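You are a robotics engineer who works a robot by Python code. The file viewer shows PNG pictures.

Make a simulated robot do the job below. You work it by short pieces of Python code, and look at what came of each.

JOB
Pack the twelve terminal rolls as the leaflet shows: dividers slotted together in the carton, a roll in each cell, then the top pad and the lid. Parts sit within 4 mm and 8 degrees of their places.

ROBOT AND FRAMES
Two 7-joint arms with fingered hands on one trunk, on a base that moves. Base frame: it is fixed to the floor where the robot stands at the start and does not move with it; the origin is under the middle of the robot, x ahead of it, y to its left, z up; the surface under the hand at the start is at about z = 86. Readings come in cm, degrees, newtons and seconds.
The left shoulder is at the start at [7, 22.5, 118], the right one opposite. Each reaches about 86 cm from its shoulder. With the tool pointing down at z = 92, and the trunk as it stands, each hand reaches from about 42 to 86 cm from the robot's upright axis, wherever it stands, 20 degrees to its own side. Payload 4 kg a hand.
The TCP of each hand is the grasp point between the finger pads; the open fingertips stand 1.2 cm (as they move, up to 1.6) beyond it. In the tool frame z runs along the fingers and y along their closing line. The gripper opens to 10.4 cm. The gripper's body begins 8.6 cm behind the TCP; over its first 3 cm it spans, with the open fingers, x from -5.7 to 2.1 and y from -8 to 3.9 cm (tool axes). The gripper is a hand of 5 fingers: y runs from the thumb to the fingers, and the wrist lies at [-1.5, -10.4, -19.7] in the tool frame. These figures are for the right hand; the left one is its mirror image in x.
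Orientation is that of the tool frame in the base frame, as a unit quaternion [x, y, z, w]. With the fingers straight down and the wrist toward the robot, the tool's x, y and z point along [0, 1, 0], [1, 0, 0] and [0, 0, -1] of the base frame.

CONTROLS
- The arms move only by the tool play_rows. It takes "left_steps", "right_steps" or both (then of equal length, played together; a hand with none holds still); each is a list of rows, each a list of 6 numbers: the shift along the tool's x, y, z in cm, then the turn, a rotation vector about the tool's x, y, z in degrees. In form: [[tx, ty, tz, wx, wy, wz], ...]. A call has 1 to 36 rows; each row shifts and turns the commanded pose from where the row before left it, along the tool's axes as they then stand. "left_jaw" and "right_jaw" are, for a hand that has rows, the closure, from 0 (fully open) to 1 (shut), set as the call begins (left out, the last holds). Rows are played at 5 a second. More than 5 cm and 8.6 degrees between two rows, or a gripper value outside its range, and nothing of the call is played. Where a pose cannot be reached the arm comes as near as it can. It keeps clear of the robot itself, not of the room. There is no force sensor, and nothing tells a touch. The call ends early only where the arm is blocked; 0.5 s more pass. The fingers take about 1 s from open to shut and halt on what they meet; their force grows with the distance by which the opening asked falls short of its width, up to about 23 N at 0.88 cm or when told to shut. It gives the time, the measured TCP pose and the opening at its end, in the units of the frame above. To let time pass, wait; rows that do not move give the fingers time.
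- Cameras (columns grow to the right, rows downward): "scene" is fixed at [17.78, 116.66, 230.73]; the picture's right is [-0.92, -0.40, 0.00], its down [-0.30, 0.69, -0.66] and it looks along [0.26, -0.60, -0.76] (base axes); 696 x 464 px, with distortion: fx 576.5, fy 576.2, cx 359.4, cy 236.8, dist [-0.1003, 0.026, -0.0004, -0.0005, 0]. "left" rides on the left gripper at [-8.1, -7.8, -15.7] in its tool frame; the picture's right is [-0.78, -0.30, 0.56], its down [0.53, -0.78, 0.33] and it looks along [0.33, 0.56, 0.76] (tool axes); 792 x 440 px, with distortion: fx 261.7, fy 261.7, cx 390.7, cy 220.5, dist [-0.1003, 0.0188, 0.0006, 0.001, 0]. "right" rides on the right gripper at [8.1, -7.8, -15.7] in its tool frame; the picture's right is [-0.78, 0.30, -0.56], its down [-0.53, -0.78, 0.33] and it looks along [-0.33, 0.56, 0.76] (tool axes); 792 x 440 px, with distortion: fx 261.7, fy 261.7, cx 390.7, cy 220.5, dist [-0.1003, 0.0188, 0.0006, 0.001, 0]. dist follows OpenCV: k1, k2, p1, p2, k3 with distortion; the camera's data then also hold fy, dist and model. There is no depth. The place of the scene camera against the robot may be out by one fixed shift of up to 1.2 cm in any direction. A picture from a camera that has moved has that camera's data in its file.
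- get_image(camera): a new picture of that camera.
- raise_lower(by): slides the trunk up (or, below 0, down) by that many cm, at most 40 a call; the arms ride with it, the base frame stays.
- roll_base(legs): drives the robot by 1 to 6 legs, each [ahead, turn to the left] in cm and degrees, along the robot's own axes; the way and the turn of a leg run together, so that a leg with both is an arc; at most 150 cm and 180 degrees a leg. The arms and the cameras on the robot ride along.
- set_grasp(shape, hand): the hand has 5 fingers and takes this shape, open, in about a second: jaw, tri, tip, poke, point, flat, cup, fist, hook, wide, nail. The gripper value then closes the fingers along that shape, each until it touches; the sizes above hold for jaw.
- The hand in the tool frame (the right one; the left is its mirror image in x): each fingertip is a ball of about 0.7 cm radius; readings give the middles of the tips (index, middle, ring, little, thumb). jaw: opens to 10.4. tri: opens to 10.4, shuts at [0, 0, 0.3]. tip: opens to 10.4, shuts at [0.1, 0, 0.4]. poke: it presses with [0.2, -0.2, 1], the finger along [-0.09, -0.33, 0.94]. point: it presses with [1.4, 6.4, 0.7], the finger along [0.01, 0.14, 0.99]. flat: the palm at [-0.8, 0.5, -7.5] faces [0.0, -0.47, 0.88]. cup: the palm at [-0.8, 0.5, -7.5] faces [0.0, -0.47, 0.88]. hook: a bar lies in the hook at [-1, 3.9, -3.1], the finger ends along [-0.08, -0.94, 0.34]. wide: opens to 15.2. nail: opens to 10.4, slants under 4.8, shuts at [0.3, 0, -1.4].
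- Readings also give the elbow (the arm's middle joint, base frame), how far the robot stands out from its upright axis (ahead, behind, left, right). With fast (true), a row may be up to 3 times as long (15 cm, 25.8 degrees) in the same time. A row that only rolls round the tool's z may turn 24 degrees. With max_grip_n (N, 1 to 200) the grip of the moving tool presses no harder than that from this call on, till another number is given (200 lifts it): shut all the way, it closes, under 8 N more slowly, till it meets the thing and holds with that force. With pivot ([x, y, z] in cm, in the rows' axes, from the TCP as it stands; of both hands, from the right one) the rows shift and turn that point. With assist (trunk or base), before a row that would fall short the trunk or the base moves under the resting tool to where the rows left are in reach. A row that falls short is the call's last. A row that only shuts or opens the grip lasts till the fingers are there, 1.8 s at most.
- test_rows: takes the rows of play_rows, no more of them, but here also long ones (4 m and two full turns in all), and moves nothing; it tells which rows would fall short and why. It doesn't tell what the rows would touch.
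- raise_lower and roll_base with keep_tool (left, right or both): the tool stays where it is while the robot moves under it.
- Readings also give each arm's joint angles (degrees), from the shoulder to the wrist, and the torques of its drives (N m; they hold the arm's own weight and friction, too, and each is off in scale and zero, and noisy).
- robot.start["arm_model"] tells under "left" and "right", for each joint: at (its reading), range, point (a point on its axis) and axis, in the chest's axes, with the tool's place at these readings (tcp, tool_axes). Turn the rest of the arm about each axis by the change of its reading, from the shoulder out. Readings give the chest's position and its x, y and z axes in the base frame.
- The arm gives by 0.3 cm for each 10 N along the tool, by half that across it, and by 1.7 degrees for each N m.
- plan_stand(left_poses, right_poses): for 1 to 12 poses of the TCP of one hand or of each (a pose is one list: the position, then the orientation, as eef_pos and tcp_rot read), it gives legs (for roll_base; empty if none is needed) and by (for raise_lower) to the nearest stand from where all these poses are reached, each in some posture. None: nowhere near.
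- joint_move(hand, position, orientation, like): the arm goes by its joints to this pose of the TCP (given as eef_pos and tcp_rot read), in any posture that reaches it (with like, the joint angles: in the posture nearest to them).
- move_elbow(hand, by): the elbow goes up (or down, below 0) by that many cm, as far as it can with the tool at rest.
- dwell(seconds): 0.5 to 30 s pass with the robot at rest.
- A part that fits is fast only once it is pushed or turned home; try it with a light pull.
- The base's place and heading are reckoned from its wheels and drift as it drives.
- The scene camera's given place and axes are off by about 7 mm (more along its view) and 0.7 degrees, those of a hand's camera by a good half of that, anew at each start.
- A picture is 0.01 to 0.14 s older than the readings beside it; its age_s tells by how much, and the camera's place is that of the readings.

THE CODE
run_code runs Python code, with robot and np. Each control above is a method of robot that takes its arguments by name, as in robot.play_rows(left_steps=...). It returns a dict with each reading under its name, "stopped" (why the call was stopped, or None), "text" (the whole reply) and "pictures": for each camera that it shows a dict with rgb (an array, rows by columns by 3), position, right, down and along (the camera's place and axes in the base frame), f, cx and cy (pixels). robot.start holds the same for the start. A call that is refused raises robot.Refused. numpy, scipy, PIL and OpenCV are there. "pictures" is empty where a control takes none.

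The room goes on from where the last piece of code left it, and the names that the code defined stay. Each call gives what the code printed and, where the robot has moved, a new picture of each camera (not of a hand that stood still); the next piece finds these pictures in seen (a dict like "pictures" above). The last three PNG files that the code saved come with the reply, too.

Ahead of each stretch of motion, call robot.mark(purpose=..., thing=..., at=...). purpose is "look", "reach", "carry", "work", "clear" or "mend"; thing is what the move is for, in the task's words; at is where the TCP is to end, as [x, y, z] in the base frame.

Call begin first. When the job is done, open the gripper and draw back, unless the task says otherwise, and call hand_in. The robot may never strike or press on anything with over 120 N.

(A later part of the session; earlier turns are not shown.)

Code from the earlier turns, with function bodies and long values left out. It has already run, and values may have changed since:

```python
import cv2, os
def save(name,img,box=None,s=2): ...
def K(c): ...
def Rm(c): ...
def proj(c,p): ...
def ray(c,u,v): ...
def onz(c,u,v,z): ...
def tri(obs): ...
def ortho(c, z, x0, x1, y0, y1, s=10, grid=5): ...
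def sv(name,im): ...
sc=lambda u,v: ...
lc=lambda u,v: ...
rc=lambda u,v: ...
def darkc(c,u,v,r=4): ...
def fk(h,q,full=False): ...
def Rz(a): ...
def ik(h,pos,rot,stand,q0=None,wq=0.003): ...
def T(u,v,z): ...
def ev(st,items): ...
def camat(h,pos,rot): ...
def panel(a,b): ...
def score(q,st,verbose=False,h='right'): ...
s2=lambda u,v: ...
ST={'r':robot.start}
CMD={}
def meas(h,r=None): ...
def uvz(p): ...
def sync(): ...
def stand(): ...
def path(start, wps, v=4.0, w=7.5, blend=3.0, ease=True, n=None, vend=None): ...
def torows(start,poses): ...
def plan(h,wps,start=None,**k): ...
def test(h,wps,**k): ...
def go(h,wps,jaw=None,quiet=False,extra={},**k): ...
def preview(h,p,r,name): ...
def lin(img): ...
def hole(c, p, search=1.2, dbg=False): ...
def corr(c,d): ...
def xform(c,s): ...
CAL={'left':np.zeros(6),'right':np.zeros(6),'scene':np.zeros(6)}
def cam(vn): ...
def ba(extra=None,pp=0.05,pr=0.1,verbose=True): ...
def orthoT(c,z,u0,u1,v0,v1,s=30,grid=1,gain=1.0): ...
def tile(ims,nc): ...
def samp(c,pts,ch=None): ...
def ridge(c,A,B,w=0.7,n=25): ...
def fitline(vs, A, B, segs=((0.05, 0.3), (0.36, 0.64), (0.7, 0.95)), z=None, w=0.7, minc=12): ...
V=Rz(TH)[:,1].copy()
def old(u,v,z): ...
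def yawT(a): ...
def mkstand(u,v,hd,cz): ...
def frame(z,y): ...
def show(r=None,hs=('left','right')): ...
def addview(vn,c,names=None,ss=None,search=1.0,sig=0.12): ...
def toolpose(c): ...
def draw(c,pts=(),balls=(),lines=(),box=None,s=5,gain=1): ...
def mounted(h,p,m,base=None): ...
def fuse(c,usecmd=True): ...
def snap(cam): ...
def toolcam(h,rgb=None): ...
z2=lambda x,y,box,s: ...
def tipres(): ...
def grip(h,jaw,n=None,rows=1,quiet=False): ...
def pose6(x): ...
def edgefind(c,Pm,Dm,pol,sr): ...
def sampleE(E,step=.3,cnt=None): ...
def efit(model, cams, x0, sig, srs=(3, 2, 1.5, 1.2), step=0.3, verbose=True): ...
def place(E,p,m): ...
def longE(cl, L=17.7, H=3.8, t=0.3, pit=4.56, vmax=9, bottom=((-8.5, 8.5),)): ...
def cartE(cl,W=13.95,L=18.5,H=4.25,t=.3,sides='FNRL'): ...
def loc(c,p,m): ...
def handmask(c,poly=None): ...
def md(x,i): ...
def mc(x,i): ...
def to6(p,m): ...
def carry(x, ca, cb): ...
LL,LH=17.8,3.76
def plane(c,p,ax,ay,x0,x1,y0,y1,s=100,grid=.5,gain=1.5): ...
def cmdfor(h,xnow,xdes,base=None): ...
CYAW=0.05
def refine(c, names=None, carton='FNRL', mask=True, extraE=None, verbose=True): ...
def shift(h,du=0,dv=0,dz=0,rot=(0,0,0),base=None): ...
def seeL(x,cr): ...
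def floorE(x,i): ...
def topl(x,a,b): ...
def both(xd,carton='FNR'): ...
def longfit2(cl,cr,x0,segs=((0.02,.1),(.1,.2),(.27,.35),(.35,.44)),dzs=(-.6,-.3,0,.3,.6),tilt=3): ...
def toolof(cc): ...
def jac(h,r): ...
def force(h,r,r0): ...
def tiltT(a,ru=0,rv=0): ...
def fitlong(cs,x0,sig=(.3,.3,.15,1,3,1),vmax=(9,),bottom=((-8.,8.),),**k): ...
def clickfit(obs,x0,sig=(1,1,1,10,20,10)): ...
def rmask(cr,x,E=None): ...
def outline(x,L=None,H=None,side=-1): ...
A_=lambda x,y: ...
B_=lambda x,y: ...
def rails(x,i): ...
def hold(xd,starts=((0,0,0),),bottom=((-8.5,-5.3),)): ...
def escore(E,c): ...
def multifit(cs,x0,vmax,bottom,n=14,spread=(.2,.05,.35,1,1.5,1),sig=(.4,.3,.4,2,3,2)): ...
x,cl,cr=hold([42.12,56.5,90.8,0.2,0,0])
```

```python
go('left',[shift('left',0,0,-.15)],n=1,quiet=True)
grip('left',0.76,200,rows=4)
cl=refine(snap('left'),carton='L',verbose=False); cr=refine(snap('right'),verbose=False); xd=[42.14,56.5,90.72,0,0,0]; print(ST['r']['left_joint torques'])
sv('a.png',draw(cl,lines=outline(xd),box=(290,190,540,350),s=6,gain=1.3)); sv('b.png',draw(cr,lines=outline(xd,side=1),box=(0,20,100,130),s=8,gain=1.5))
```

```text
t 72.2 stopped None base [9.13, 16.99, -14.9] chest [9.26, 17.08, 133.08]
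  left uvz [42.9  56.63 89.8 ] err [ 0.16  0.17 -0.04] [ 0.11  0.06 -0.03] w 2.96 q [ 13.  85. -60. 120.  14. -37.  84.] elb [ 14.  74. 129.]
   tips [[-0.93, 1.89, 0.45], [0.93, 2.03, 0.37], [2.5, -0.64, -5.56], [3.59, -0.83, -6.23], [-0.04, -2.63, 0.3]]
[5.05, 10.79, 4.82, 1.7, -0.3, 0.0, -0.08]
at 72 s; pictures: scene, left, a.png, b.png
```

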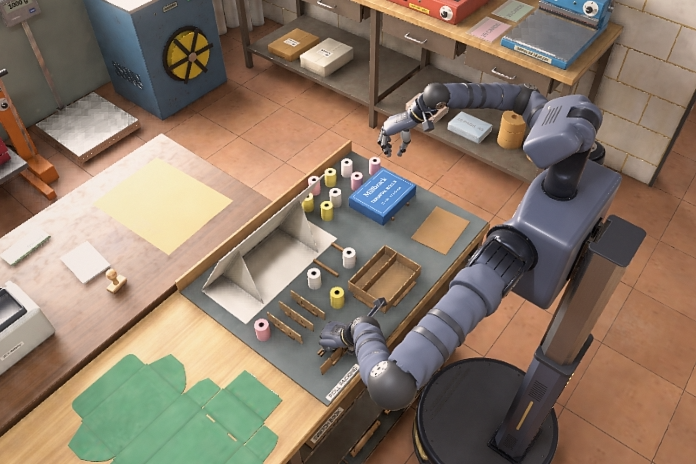

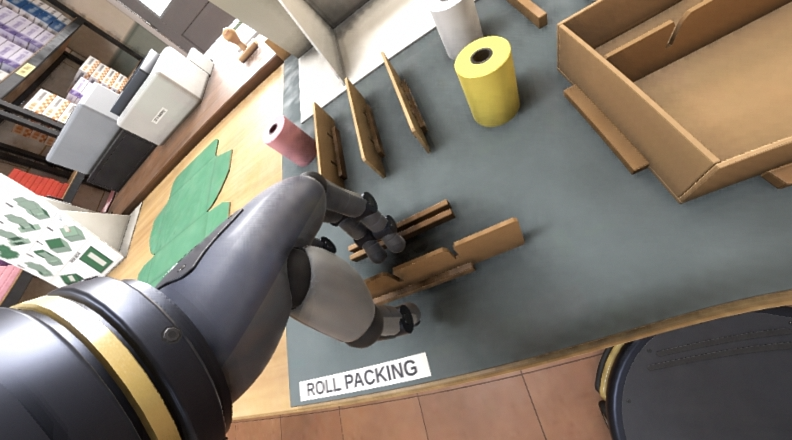

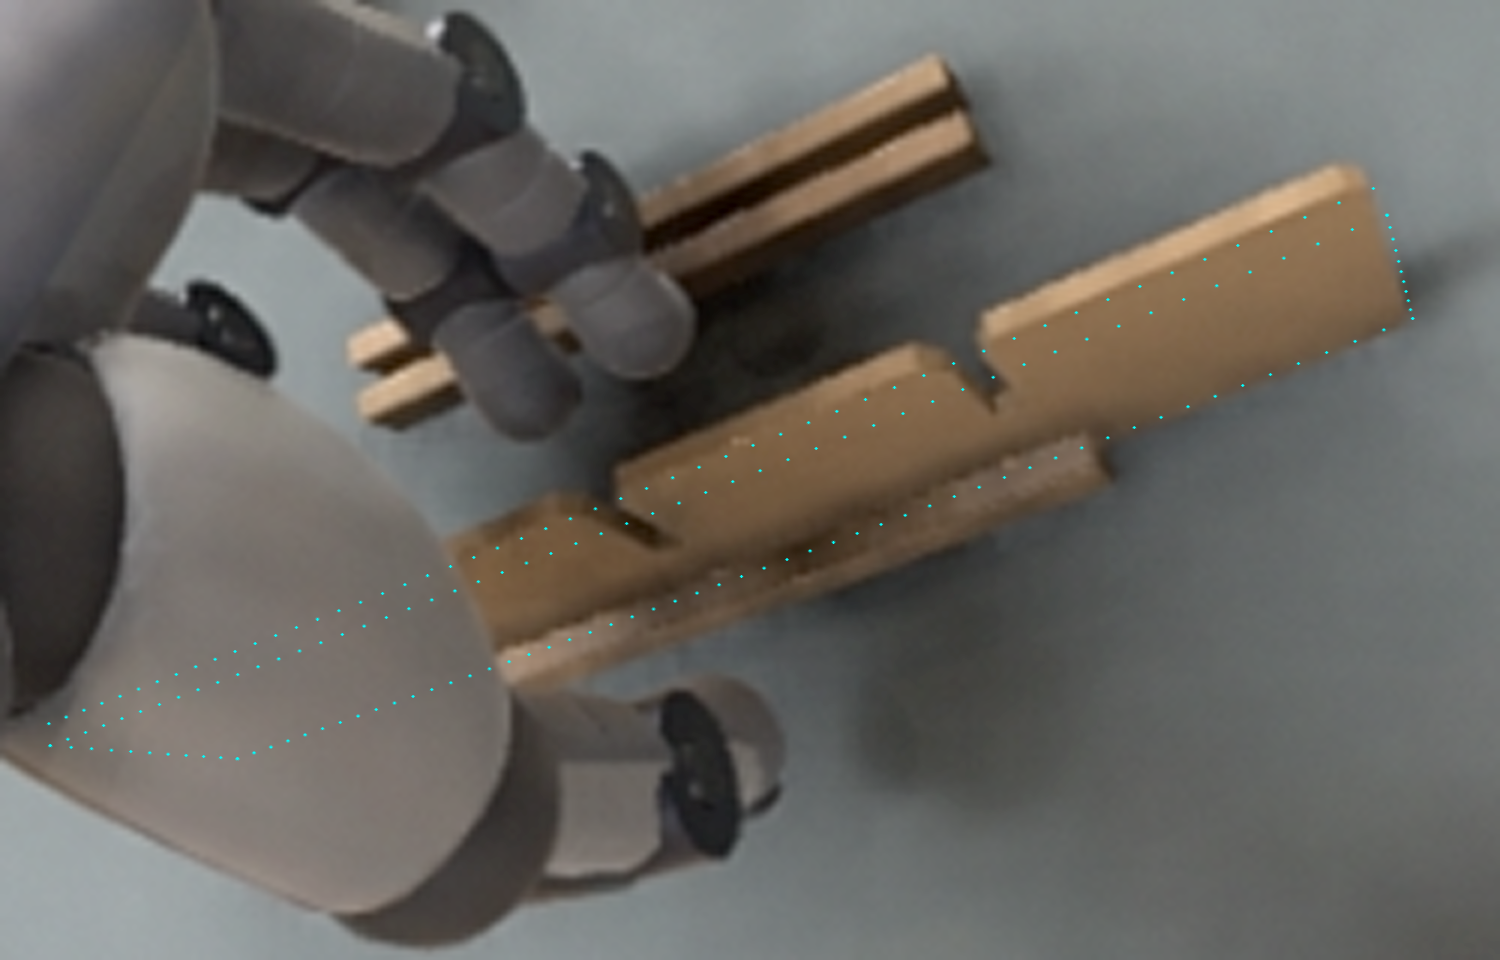

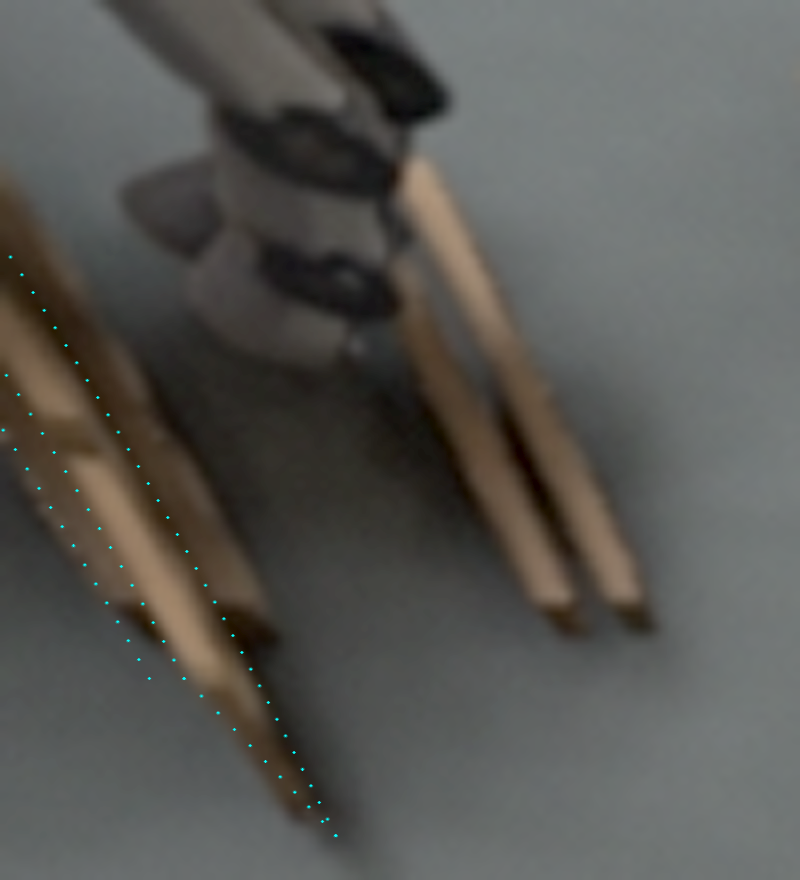

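```python
g=T(42.2,54.35,90.2)
robot.mark(purpose='reach',thing='second long divider',at=g.tolist())
go('left',[(g,yawT(0))],jaw=0.82,v=1,w=2.5,quiet=True)
grip('left',1,7)
cl=refine(snap('left'),carton='L',verbose=False); cg=cl
xg,ln=multifit([cl],[42.2,56.5,90.7,0,1,0],vmax=(9,),bottom=((-8.5,-5.3),),n=6,spread=(.15,.03,0,0,2,.3),sig=(.3,.2,.02,.05,4,1)); print('tool',uvz(toolof(cl)[0]))
sv('c.png',draw(cl,lines=ln[0],box=(290,190,540,350),s=5,gain=1.3))
h1=T(45.36+.05,29.49-(xg[1]-54.35),95.0)
robot.mark(purpose='carry',thing='second long divider',at=(h1-[0,0,4.6]).tolist())
go('left',[(g+[0,0,2.0],yawT(0),1.2),(g+[0,0,6.5],yawT(0),2.5),(h1+[0,0,1.5]+3*V,yawT(0)),(h1,yawT(0),1.5)],blend=3)
def rmask(cr,x,v1=-2.2):
    p,m=pose6(x); mk=np.ones((440,792),np.uint8)
    q=proj(cr,[p+m@np.array(a) for a in [(i,j,k) for i in (-1,1) for j in (-9.5,v1) for k in (.3,-4)]]); cv2.fillConvexPoly(mk,cv2.convexHull(q.astype(np.int32)),0); cr['mask']=mk
cl,cr=both(0); xp=carry(xg,cg,cl); print('pred',xp,'tool',uvz(toolof(cl)[0])); rmask(cr,xp,-4.2)
x,ln=multifit([cl,cr],xp,vmax=(9,0),bottom=((-8.5,8.5),),spread=(.1,.03,.1,1,2,.7))
sv('a.png',draw(cl,lines=ln[0],box=(290,200,540,350),s=6,gain=1.3)); sv('b.png',draw(cr,lines=ln[1],box=(60,180,160,300),s=7,gain=1.3))
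```

```text
t 75.2 stopped None base [9.15, 16.99, -15.0] chest [9.26, 17.06, 133.08]
  left uvz [42.25 54.58 90.16] err [ 0.05  0.23 -0.04] [-0.07 -0.09  0.3 ] w 0.06 q [ 12.  84. -61. 124.   7. -39.  82.] elb [ 15.  74. 129.]
   tips [[-0.77, 0.59, 0.36], [0.78, 0.47, 0.41], [2.49, -0.67, -6.03], [3.57, -0.77, -6.57], [0.02, -0.88, 0.25]]
 fit [42.22, 56.53, 90.7, 0.0, 1.99, 0.83] score 621
tool [42.29 54.53 90.2 ]
t 78.2 stopped None base [9.15, 16.99, -15.0] chest [9.26, 17.08, 133.1]
  left uvz [45.47 27.36 95.  ] err [0.06 0.06 0.  ] [-0.07 -0.09  0.3 ] w 0.01 q [ 31.  35. -68. 128.   6. -93.  73.] elb [ 27.  58. 109.]
   tips [[-0.92, 0.58, 0.4], [0.78, 0.47, 0.41], [2.46, -0.36, -6.6], [3.67, -0.54, -7.09], [-0.08, -0.87, 0.3]]
pred [45.45 29.28 95.52  0.12  2.14  0.87] tool [45.52 27.28 95.02]
 fit [45.26, 29.27, 95.64, -0.86, 3.05, 3.39] score 1621
at 78 s; pictures: scene, left, c.png, a.png, b.png
```

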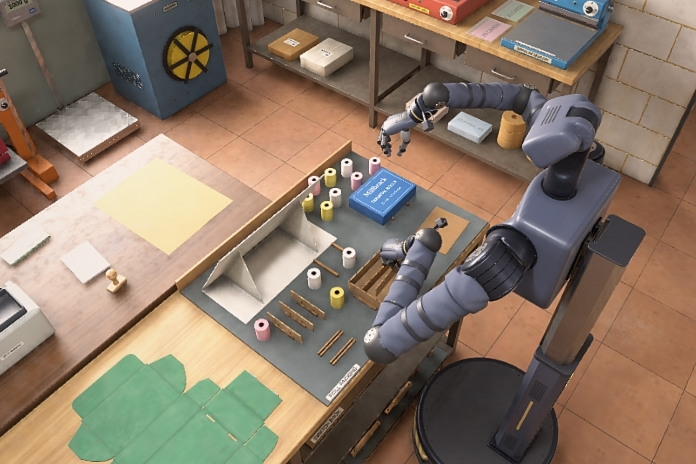

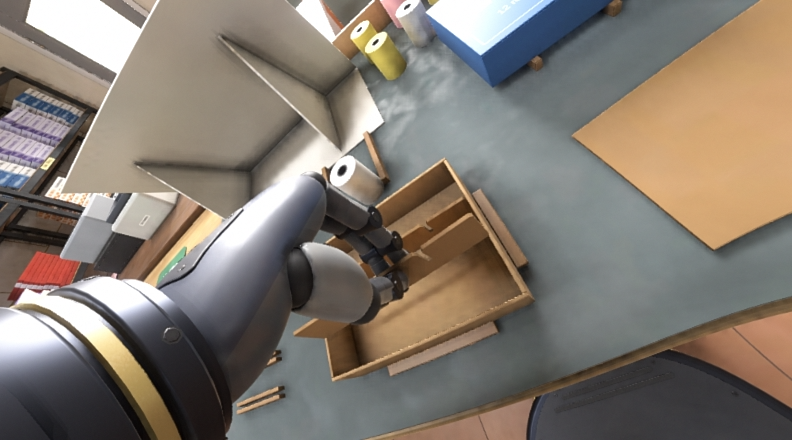

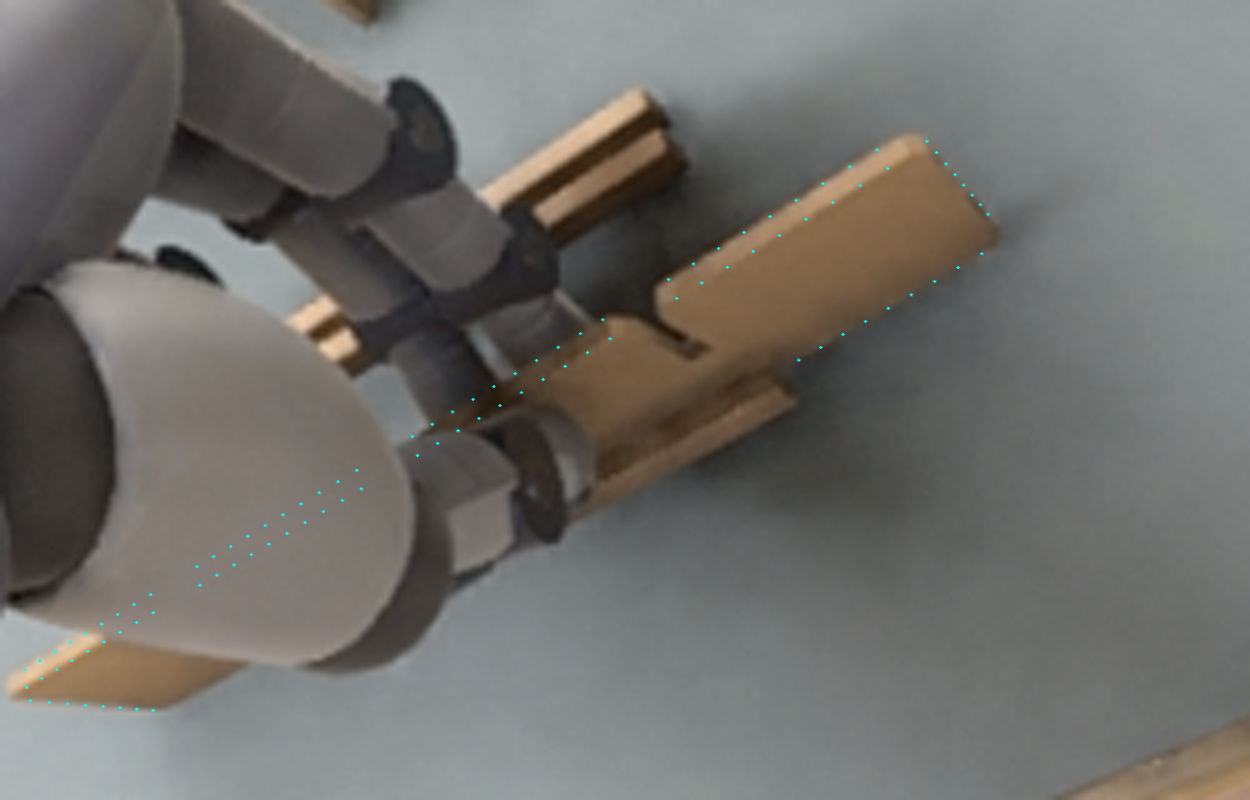

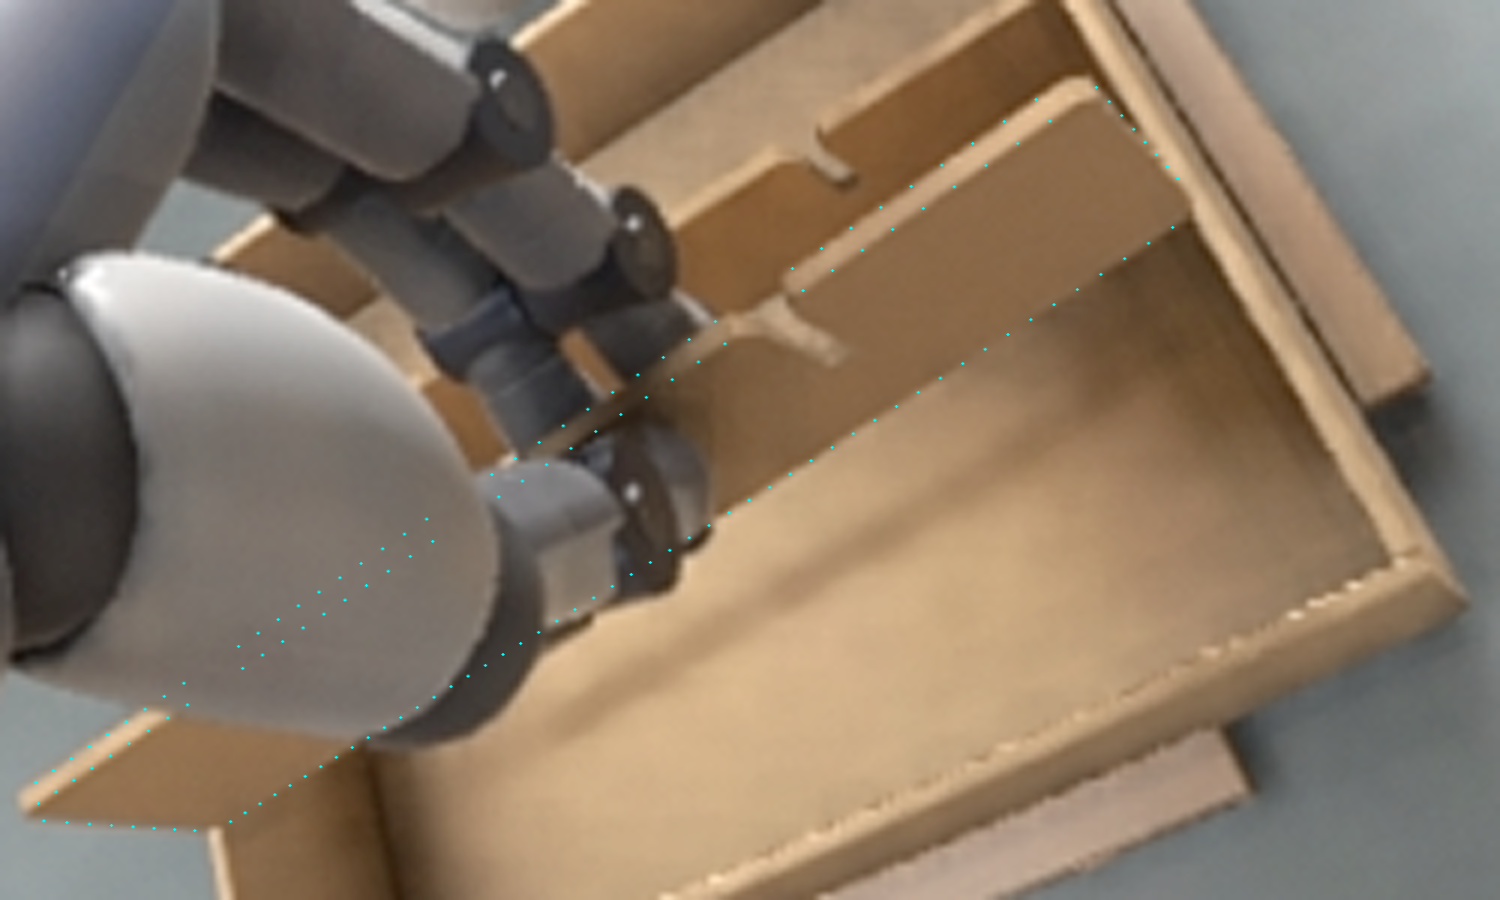

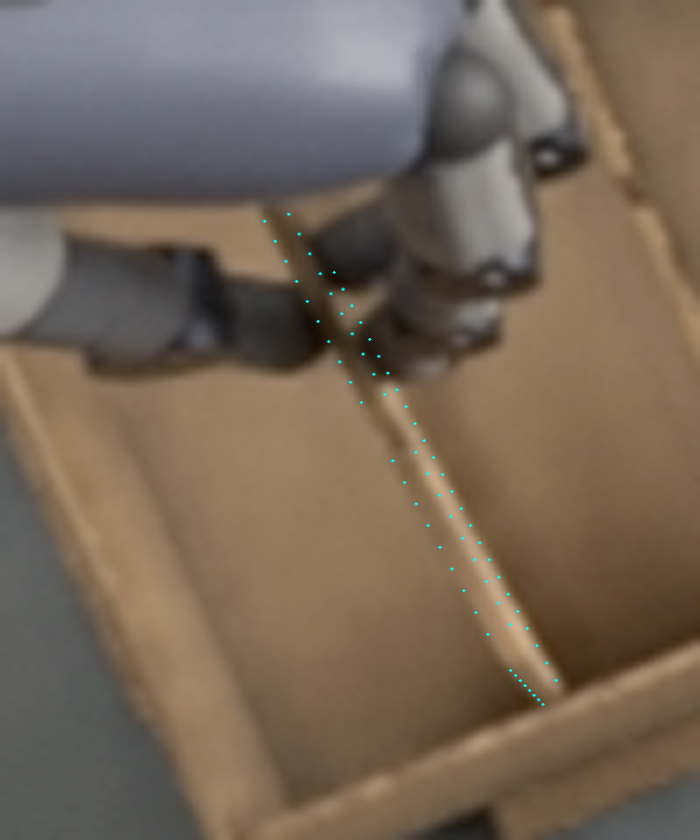

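```python
xd=np.array([45.35,29.48,95.25,0,0,CYAW])
go('left',[cmdfor('left',x,xd)],v=.5,w=2)
cl,cr=both(0); rmask(cr,xd,-4.2)
x,ln=multifit([cl,cr],xd,vmax=(9,0),bottom=((-8.5,8.5),),spread=(.1,.03,.1,1,1,.7),n=8); print(uvz(toolof(cl)[0]))
sv('a.png',draw(cl,lines=ln[0],box=(290,200,540,350),s=6,gain=1.3)); sv('b.png',draw(cr,lines=ln[1],box=(60,180,160,300),s=7,gain=1.3))
```

```text
t 79.4 stopped None base [9.15, 16.99, -15.0] chest [9.25, 17.1, 133.09]
  left uvz [45.49 27.69 94.63] err [0.07 0.17 0.04] [ 0.1  -0.02 -0.04] w 0.01 q [ 31.  37. -70. 128.   3. -89.  72.] elb [ 26.  59. 110.]
   tips [[-0.92, 0.58, 0.4], [0.78, 0.47, 0.41], [2.46, -0.36, -6.6], [3.67, -0.54, -7.09], [-0.08, -0.87, 0.3]]
 fit [45.43, 29.61, 95.18, 0.17, 0.15, -0.12] score 1556
[45.6  27.63 94.54]
at 79 s; pictures: scene, left, a.png, b.png
```

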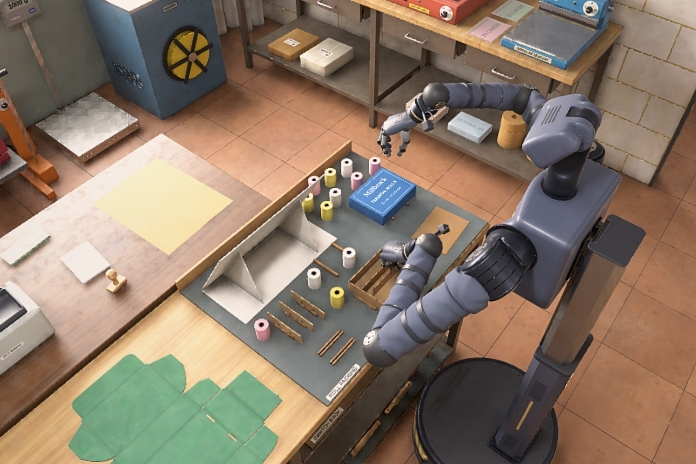

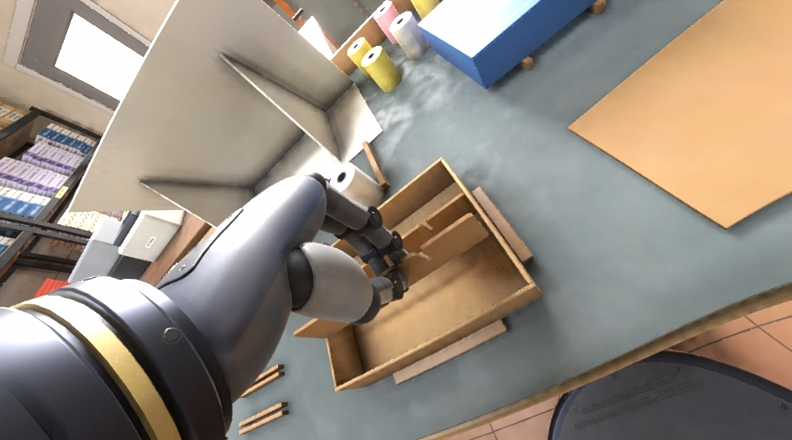

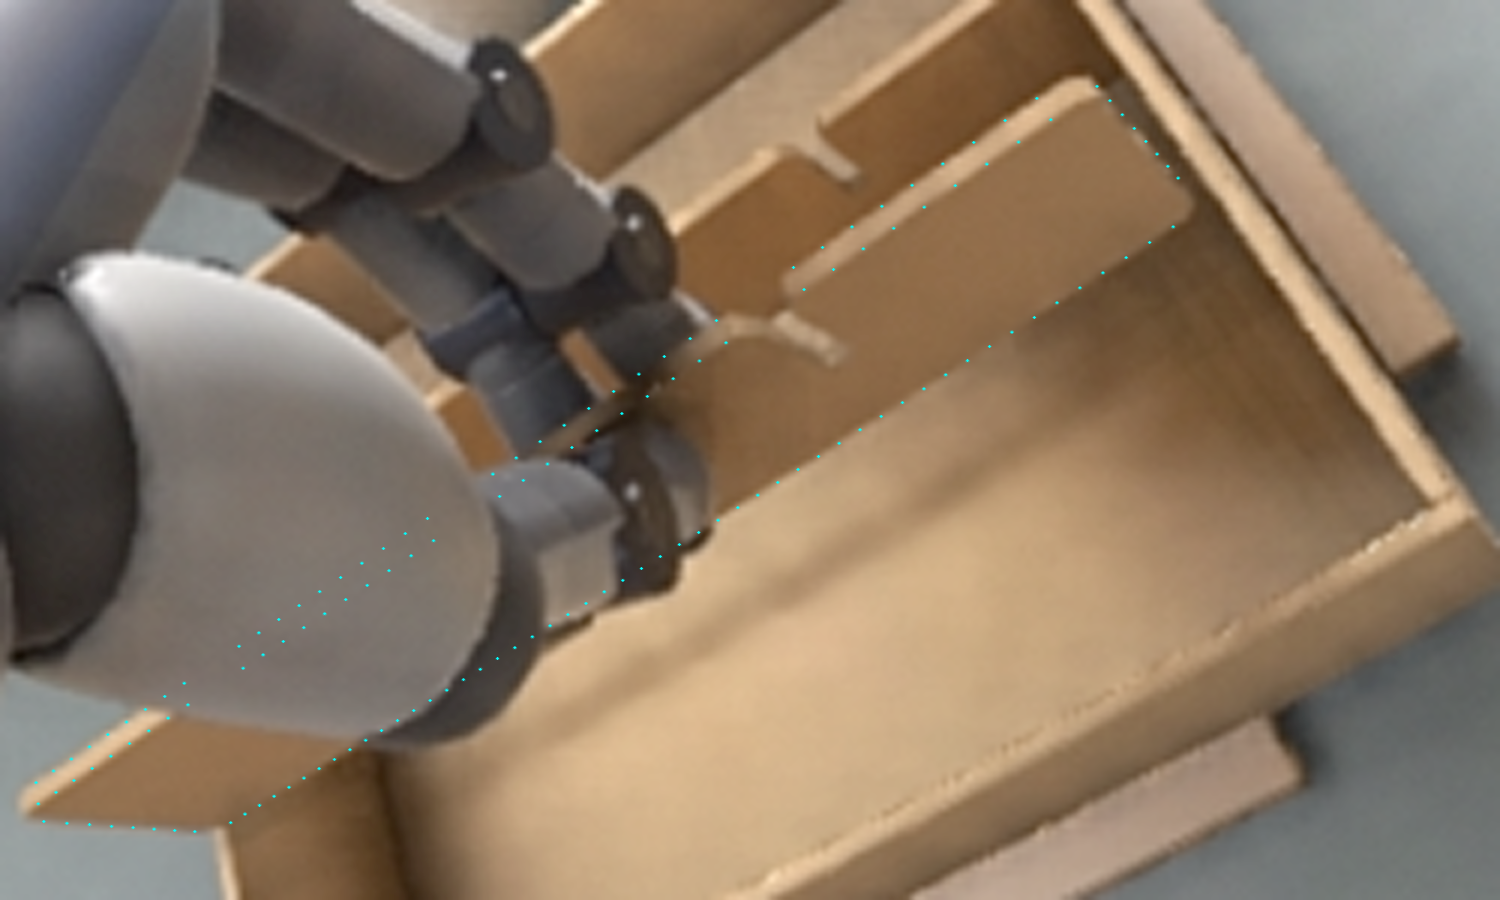

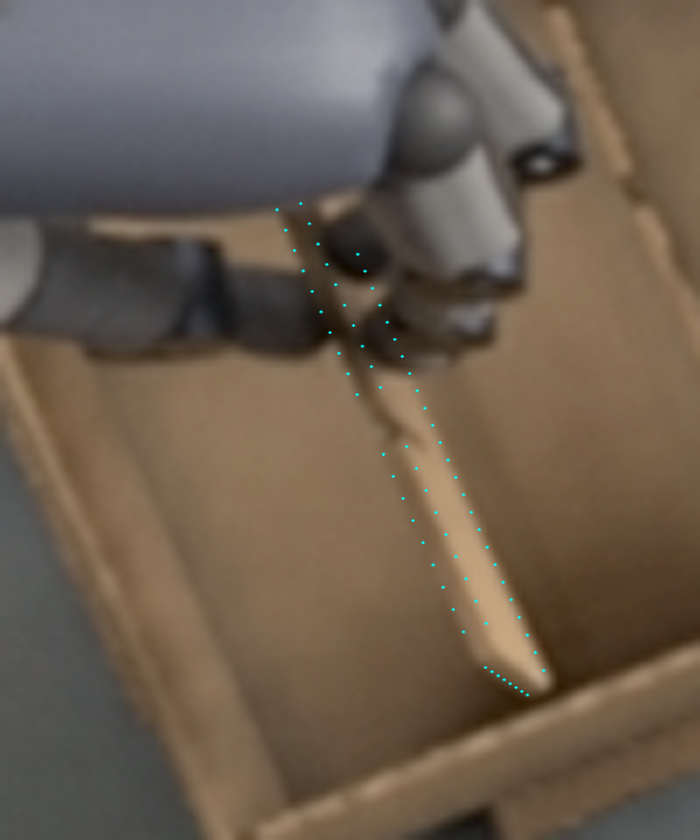

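```python
go('left',[shift('left',-.08,-.15,-.1)+(.12,),shift('left',-.08,-.15,-.9)+(.5,),shift('left',-.08,-.15,-4.1)+(.9,)],blend=0)
xd=np.array([45.35,29.48,91.1,0,0,0])
cl,cr=both(0); rmask(cr,xd,-4.2)
x,ln=multifit([cl,cr],xd,vmax=(9,0),bottom=((-7.5,8.5),),spread=(.1,.03,.3,1,1,.7),n=10); print(uvz(toolof(cl)[0]),ST['r']['left_joint torques'])
sv('a.png',draw(cl,lines=ln[0],box=(290,200,540,350),s=6,gain=1.3)); sv('b.png',draw(cr,lines=ln[1],box=(60,180,160,300),s=7,gain=1.3))
```

```text
t 81.5 stopped None base [9.15, 16.99, -15.0] chest [9.17, 17.22, 133.2]
  left uvz [45.45 27.47 90.66] err [0.11 0.1  0.17] [-0.12 -0.29 -0.05] w 0.02 q [ 27.  36. -72. 123.  -2. -84.  73.] elb [ 26.  59. 109.]
   tips [[-0.92, 0.58, 0.4], [0.81, 0.33, 0.38], [2.46, -0.36, -6.6], [3.67, -0.54, -7.09], [-0.08, -0.87, 0.3]]
 fit [45.16, 29.44, 90.97, 3.36, -0.2, -0.09] score 808
[45.58 27.37 90.8 ] [5.92, 2.8, 2.35, 2.59, -0.2, -0.21, -0.08]
at 81 s; pictures: scene, left, a.png, b.png
```

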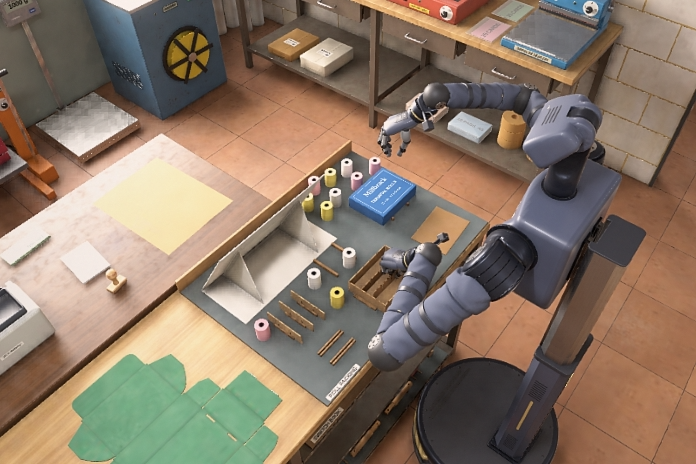

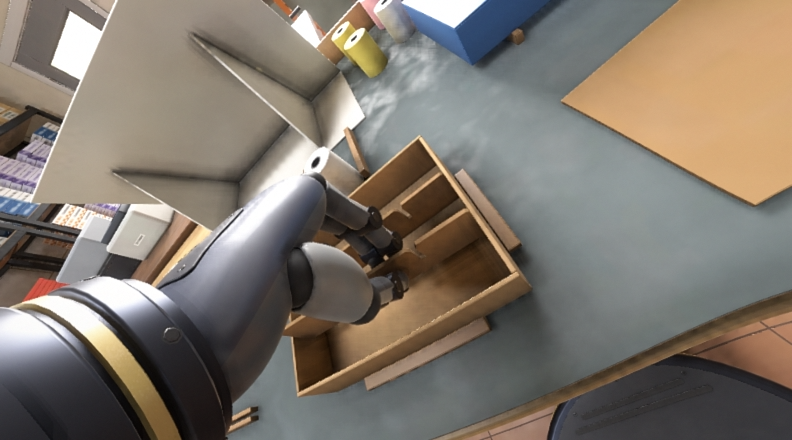

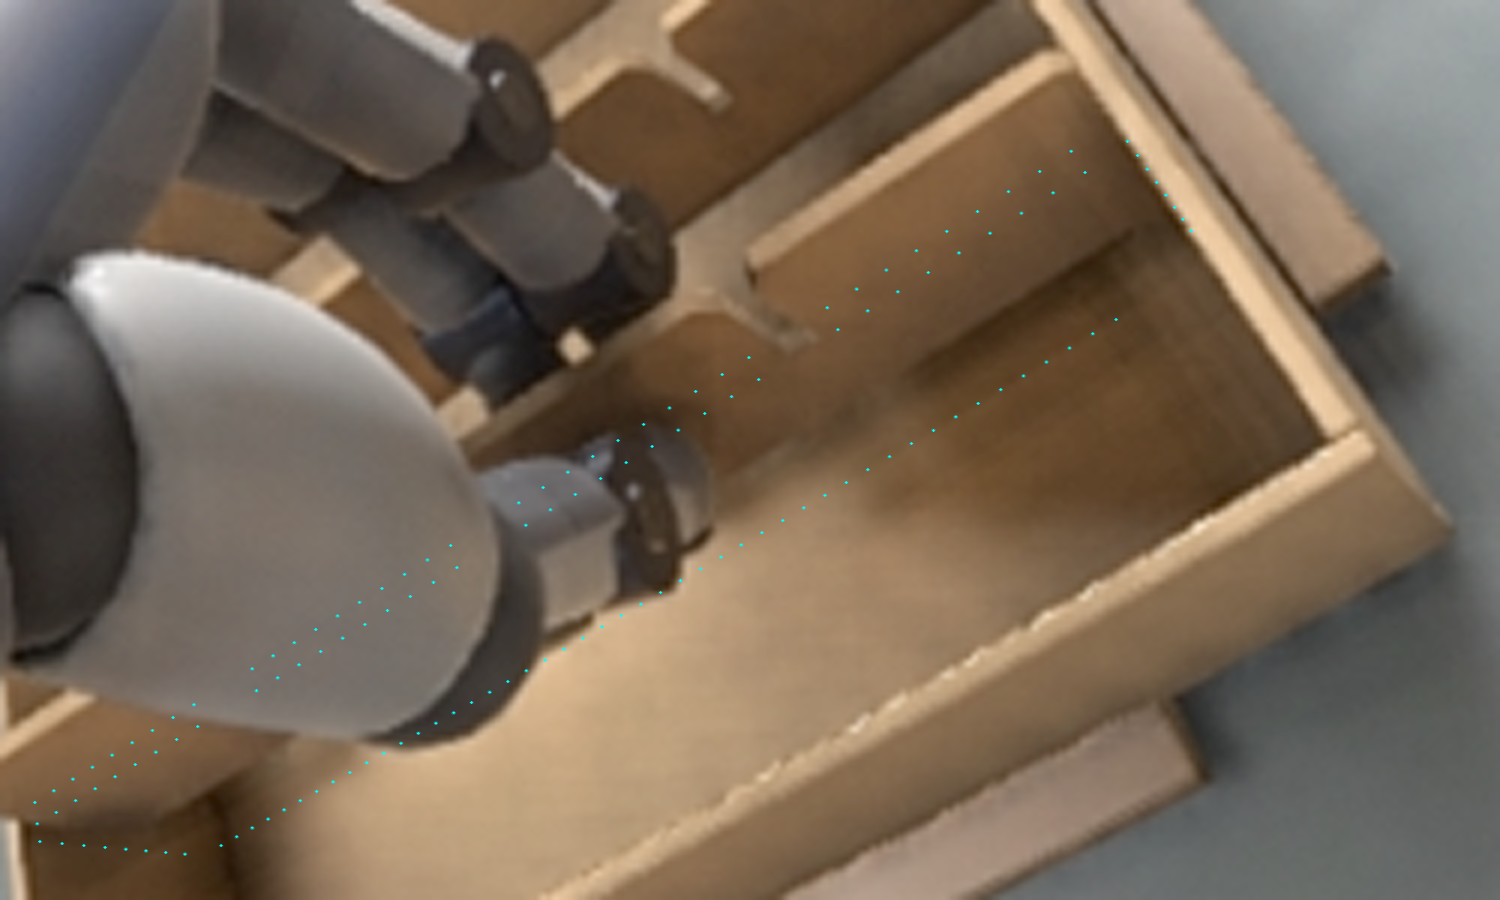

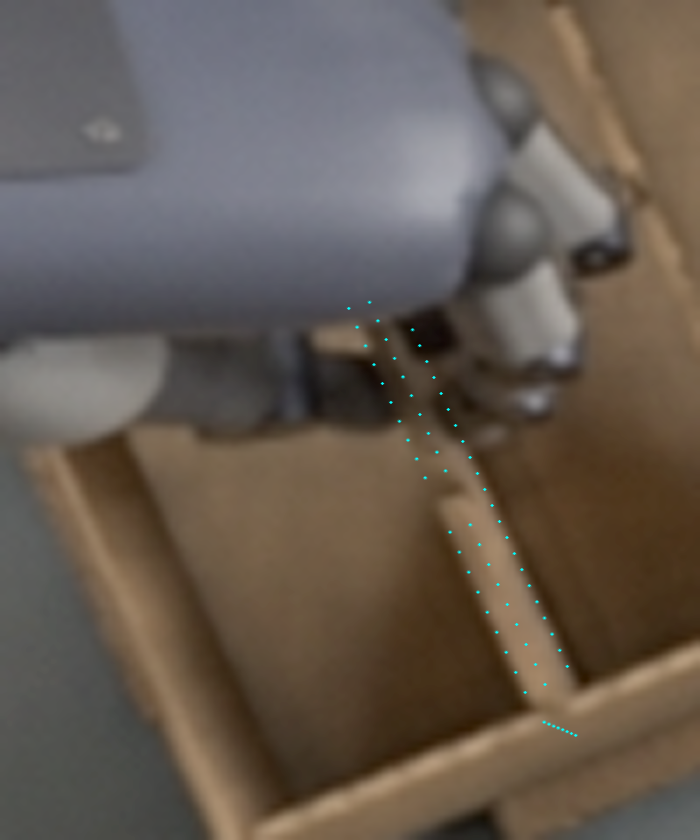

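```python
xd=np.array([45.4,29.48,92.4,1.5,0,0]); rmask(cr,xd,-4.2)
x,ln=multifit([cl,cr],xd,vmax=(9,0),bottom=((-7.5,8.5),),spread=(.1,.03,.3,1.5,1,.7),n=16)
sv('a.png',draw(cl,lines=ln[0],box=(270,190,530,350),s=6,gain=1.3)); sv('b.png',draw(cr,lines=ln[1],box=(60,180,160,300),s=7,gain=1.3))
Sx=corr(snap('scene'),CAL['scene']); sv('c.png',draw(Sx,lines=outline(x),box=(345,255,400,310),s=14))
```

```text
fit [45.41, 29.35, 92.56, 2.62, 0.63, -0.34] score 1198
at 81 s; pictures: a.png, b.png, c.png
```

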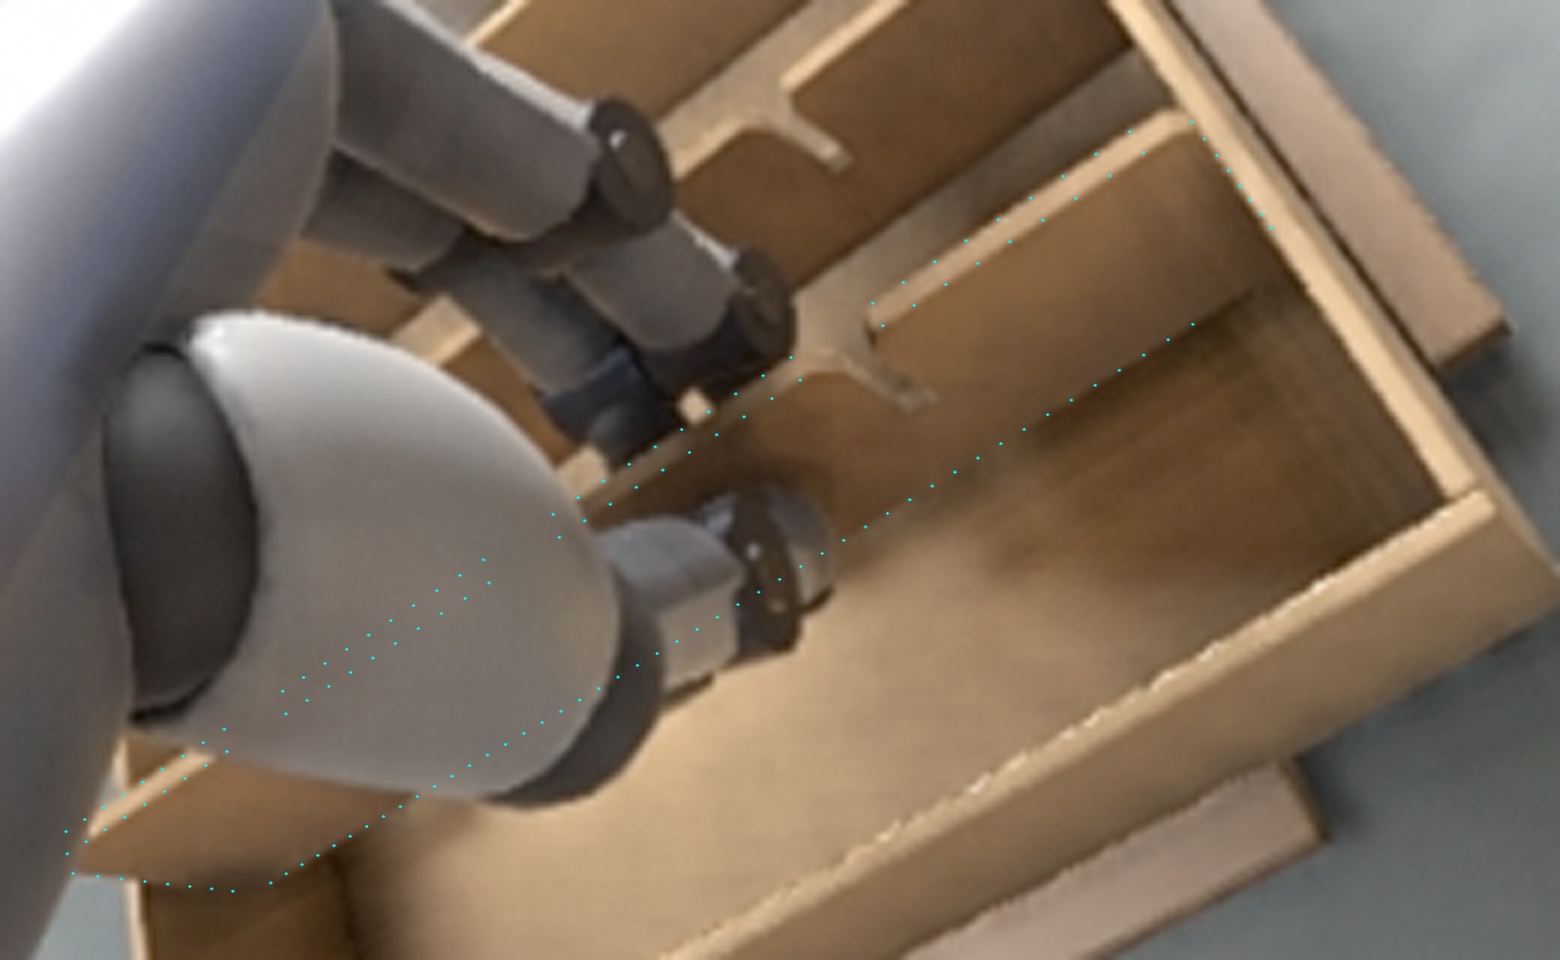

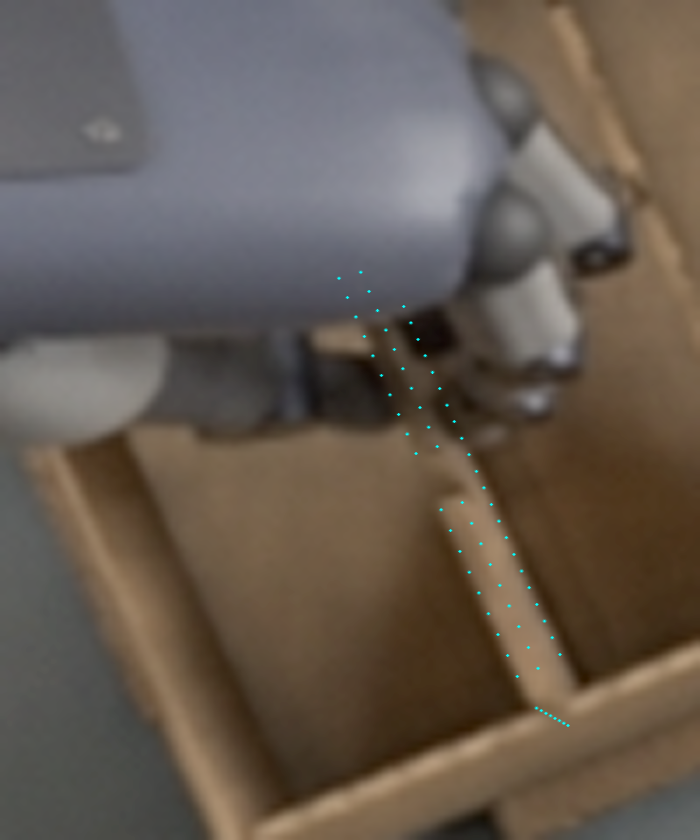

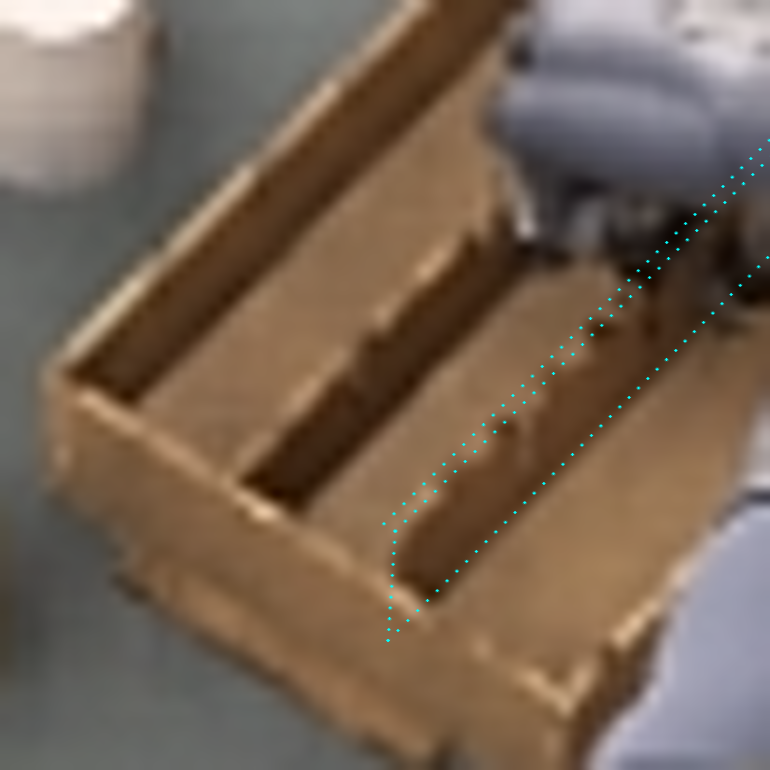

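```python
robot.mark(purpose='mend',thing='second long divider, cocked in the carton',at=uvz(CMD['left'][0]).tolist() and (CMD['left'][0]+[0,0,.4]).tolist())
go('left',[shift('left',0,0,.75)],v=.35,quiet=True)
cl,cr=both(0); rmask(cr,x,-4.2); x,ln=multifit([cl,cr],x,vmax=(9,0),bottom=((-7.5,8.5),),spread=(.1,.03,.3,1.5,1,.7),n=8); print(uvz(toolof(cl)[0]),ST['r']['left_joint torques'])
sv('a.png',draw(cl,lines=ln[0],box=(270,190,530,350),s=6,gain=1.3))
```

```text
fit [45.44, 29.37, 92.73, 2.1, 0.77, -0.17] score 1226
[45.45 27.35 91.24] [8.93, 1.87, 4.06, 4.8, -0.74, -0.06, -0.05]
at 83 s; pictures: scene, left, a.png
```

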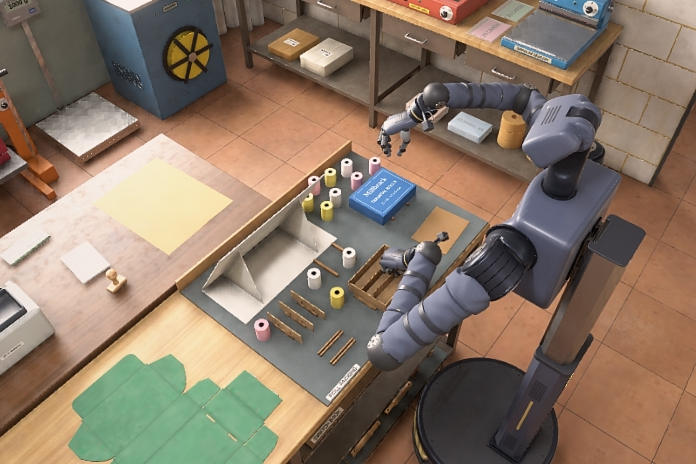

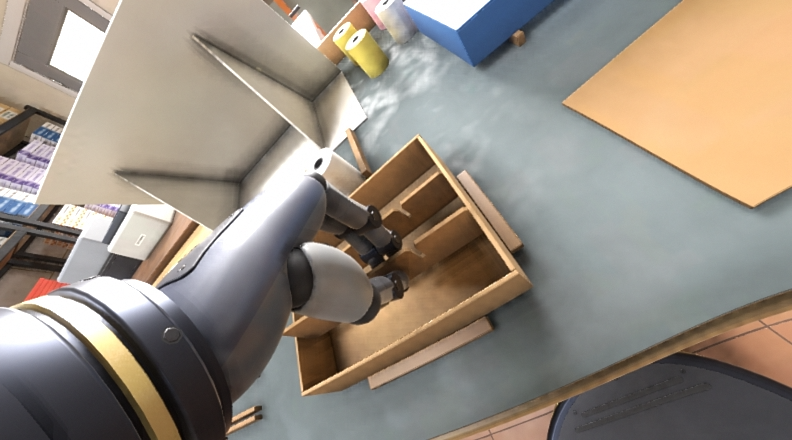

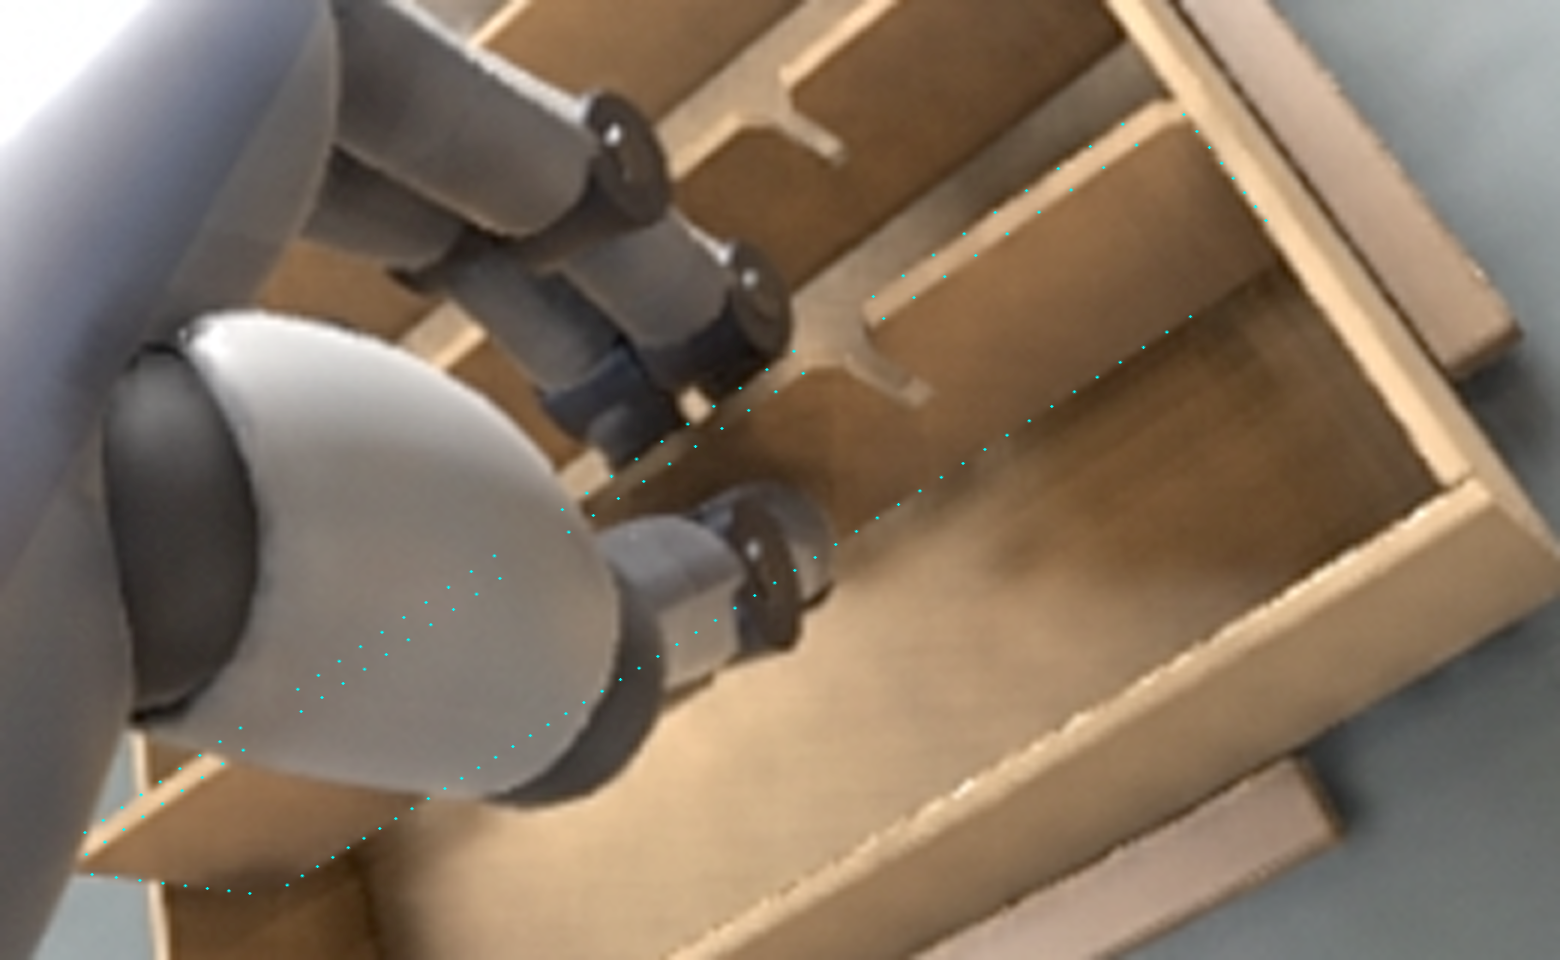

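```python
w1=cmdfor('left',x,[45.37,29.45,92.65,-.3,0,0]); w2=cmdfor('left',x,[45.36,29.45,91.15,-.3,0,0])
go('left',[w1,w2],v=.5,w=1.2,blend=0)
xd=np.array([45.36,29.46,91.3,0,0,0])
cl,cr=both(0); rmask(cr,xd,-4.2); x,ln=multifit([cl,cr],xd,vmax=(9,0),bottom=((-7.5,8.5),),spread=(.1,.03,.5,1.5,1,.7),n=14); print(uvz(toolof(cl)[0]),ST['r']['left_joint torques'])
sv('a.png',draw(cl,lines=ln[0],box=(270,190,530,350),s=6,gain=1.3))
```

```text
t 84.6 stopped None base [9.15, 16.99, -15.0] chest [9.23, 17.08, 133.19]
  left uvz [45.37 27.63 90.13] err [0.08 0.24 0.39] [ 0.22 -0.2   0.21] w 0.17 q [ 26.  38. -72. 122.  -3. -80.  76.] elb [ 25.  60. 109.]
   tips [[-0.92, 0.58, 0.4], [0.87, 0.45, 0.37], [2.46, -0.36, -6.6], [3.67, -0.54, -7.09], [-0.09, -0.81, 0.17]]
 fit [45.41, 29.38, 92.03, 1.53, -3.42, -0.91] score 874
[45.53 27.44 90.14] [5.82, 2.51, 2.18, 2.41, -0.12, -0.25, -0.05]
at 85 s; pictures: scene, left, a.png
```

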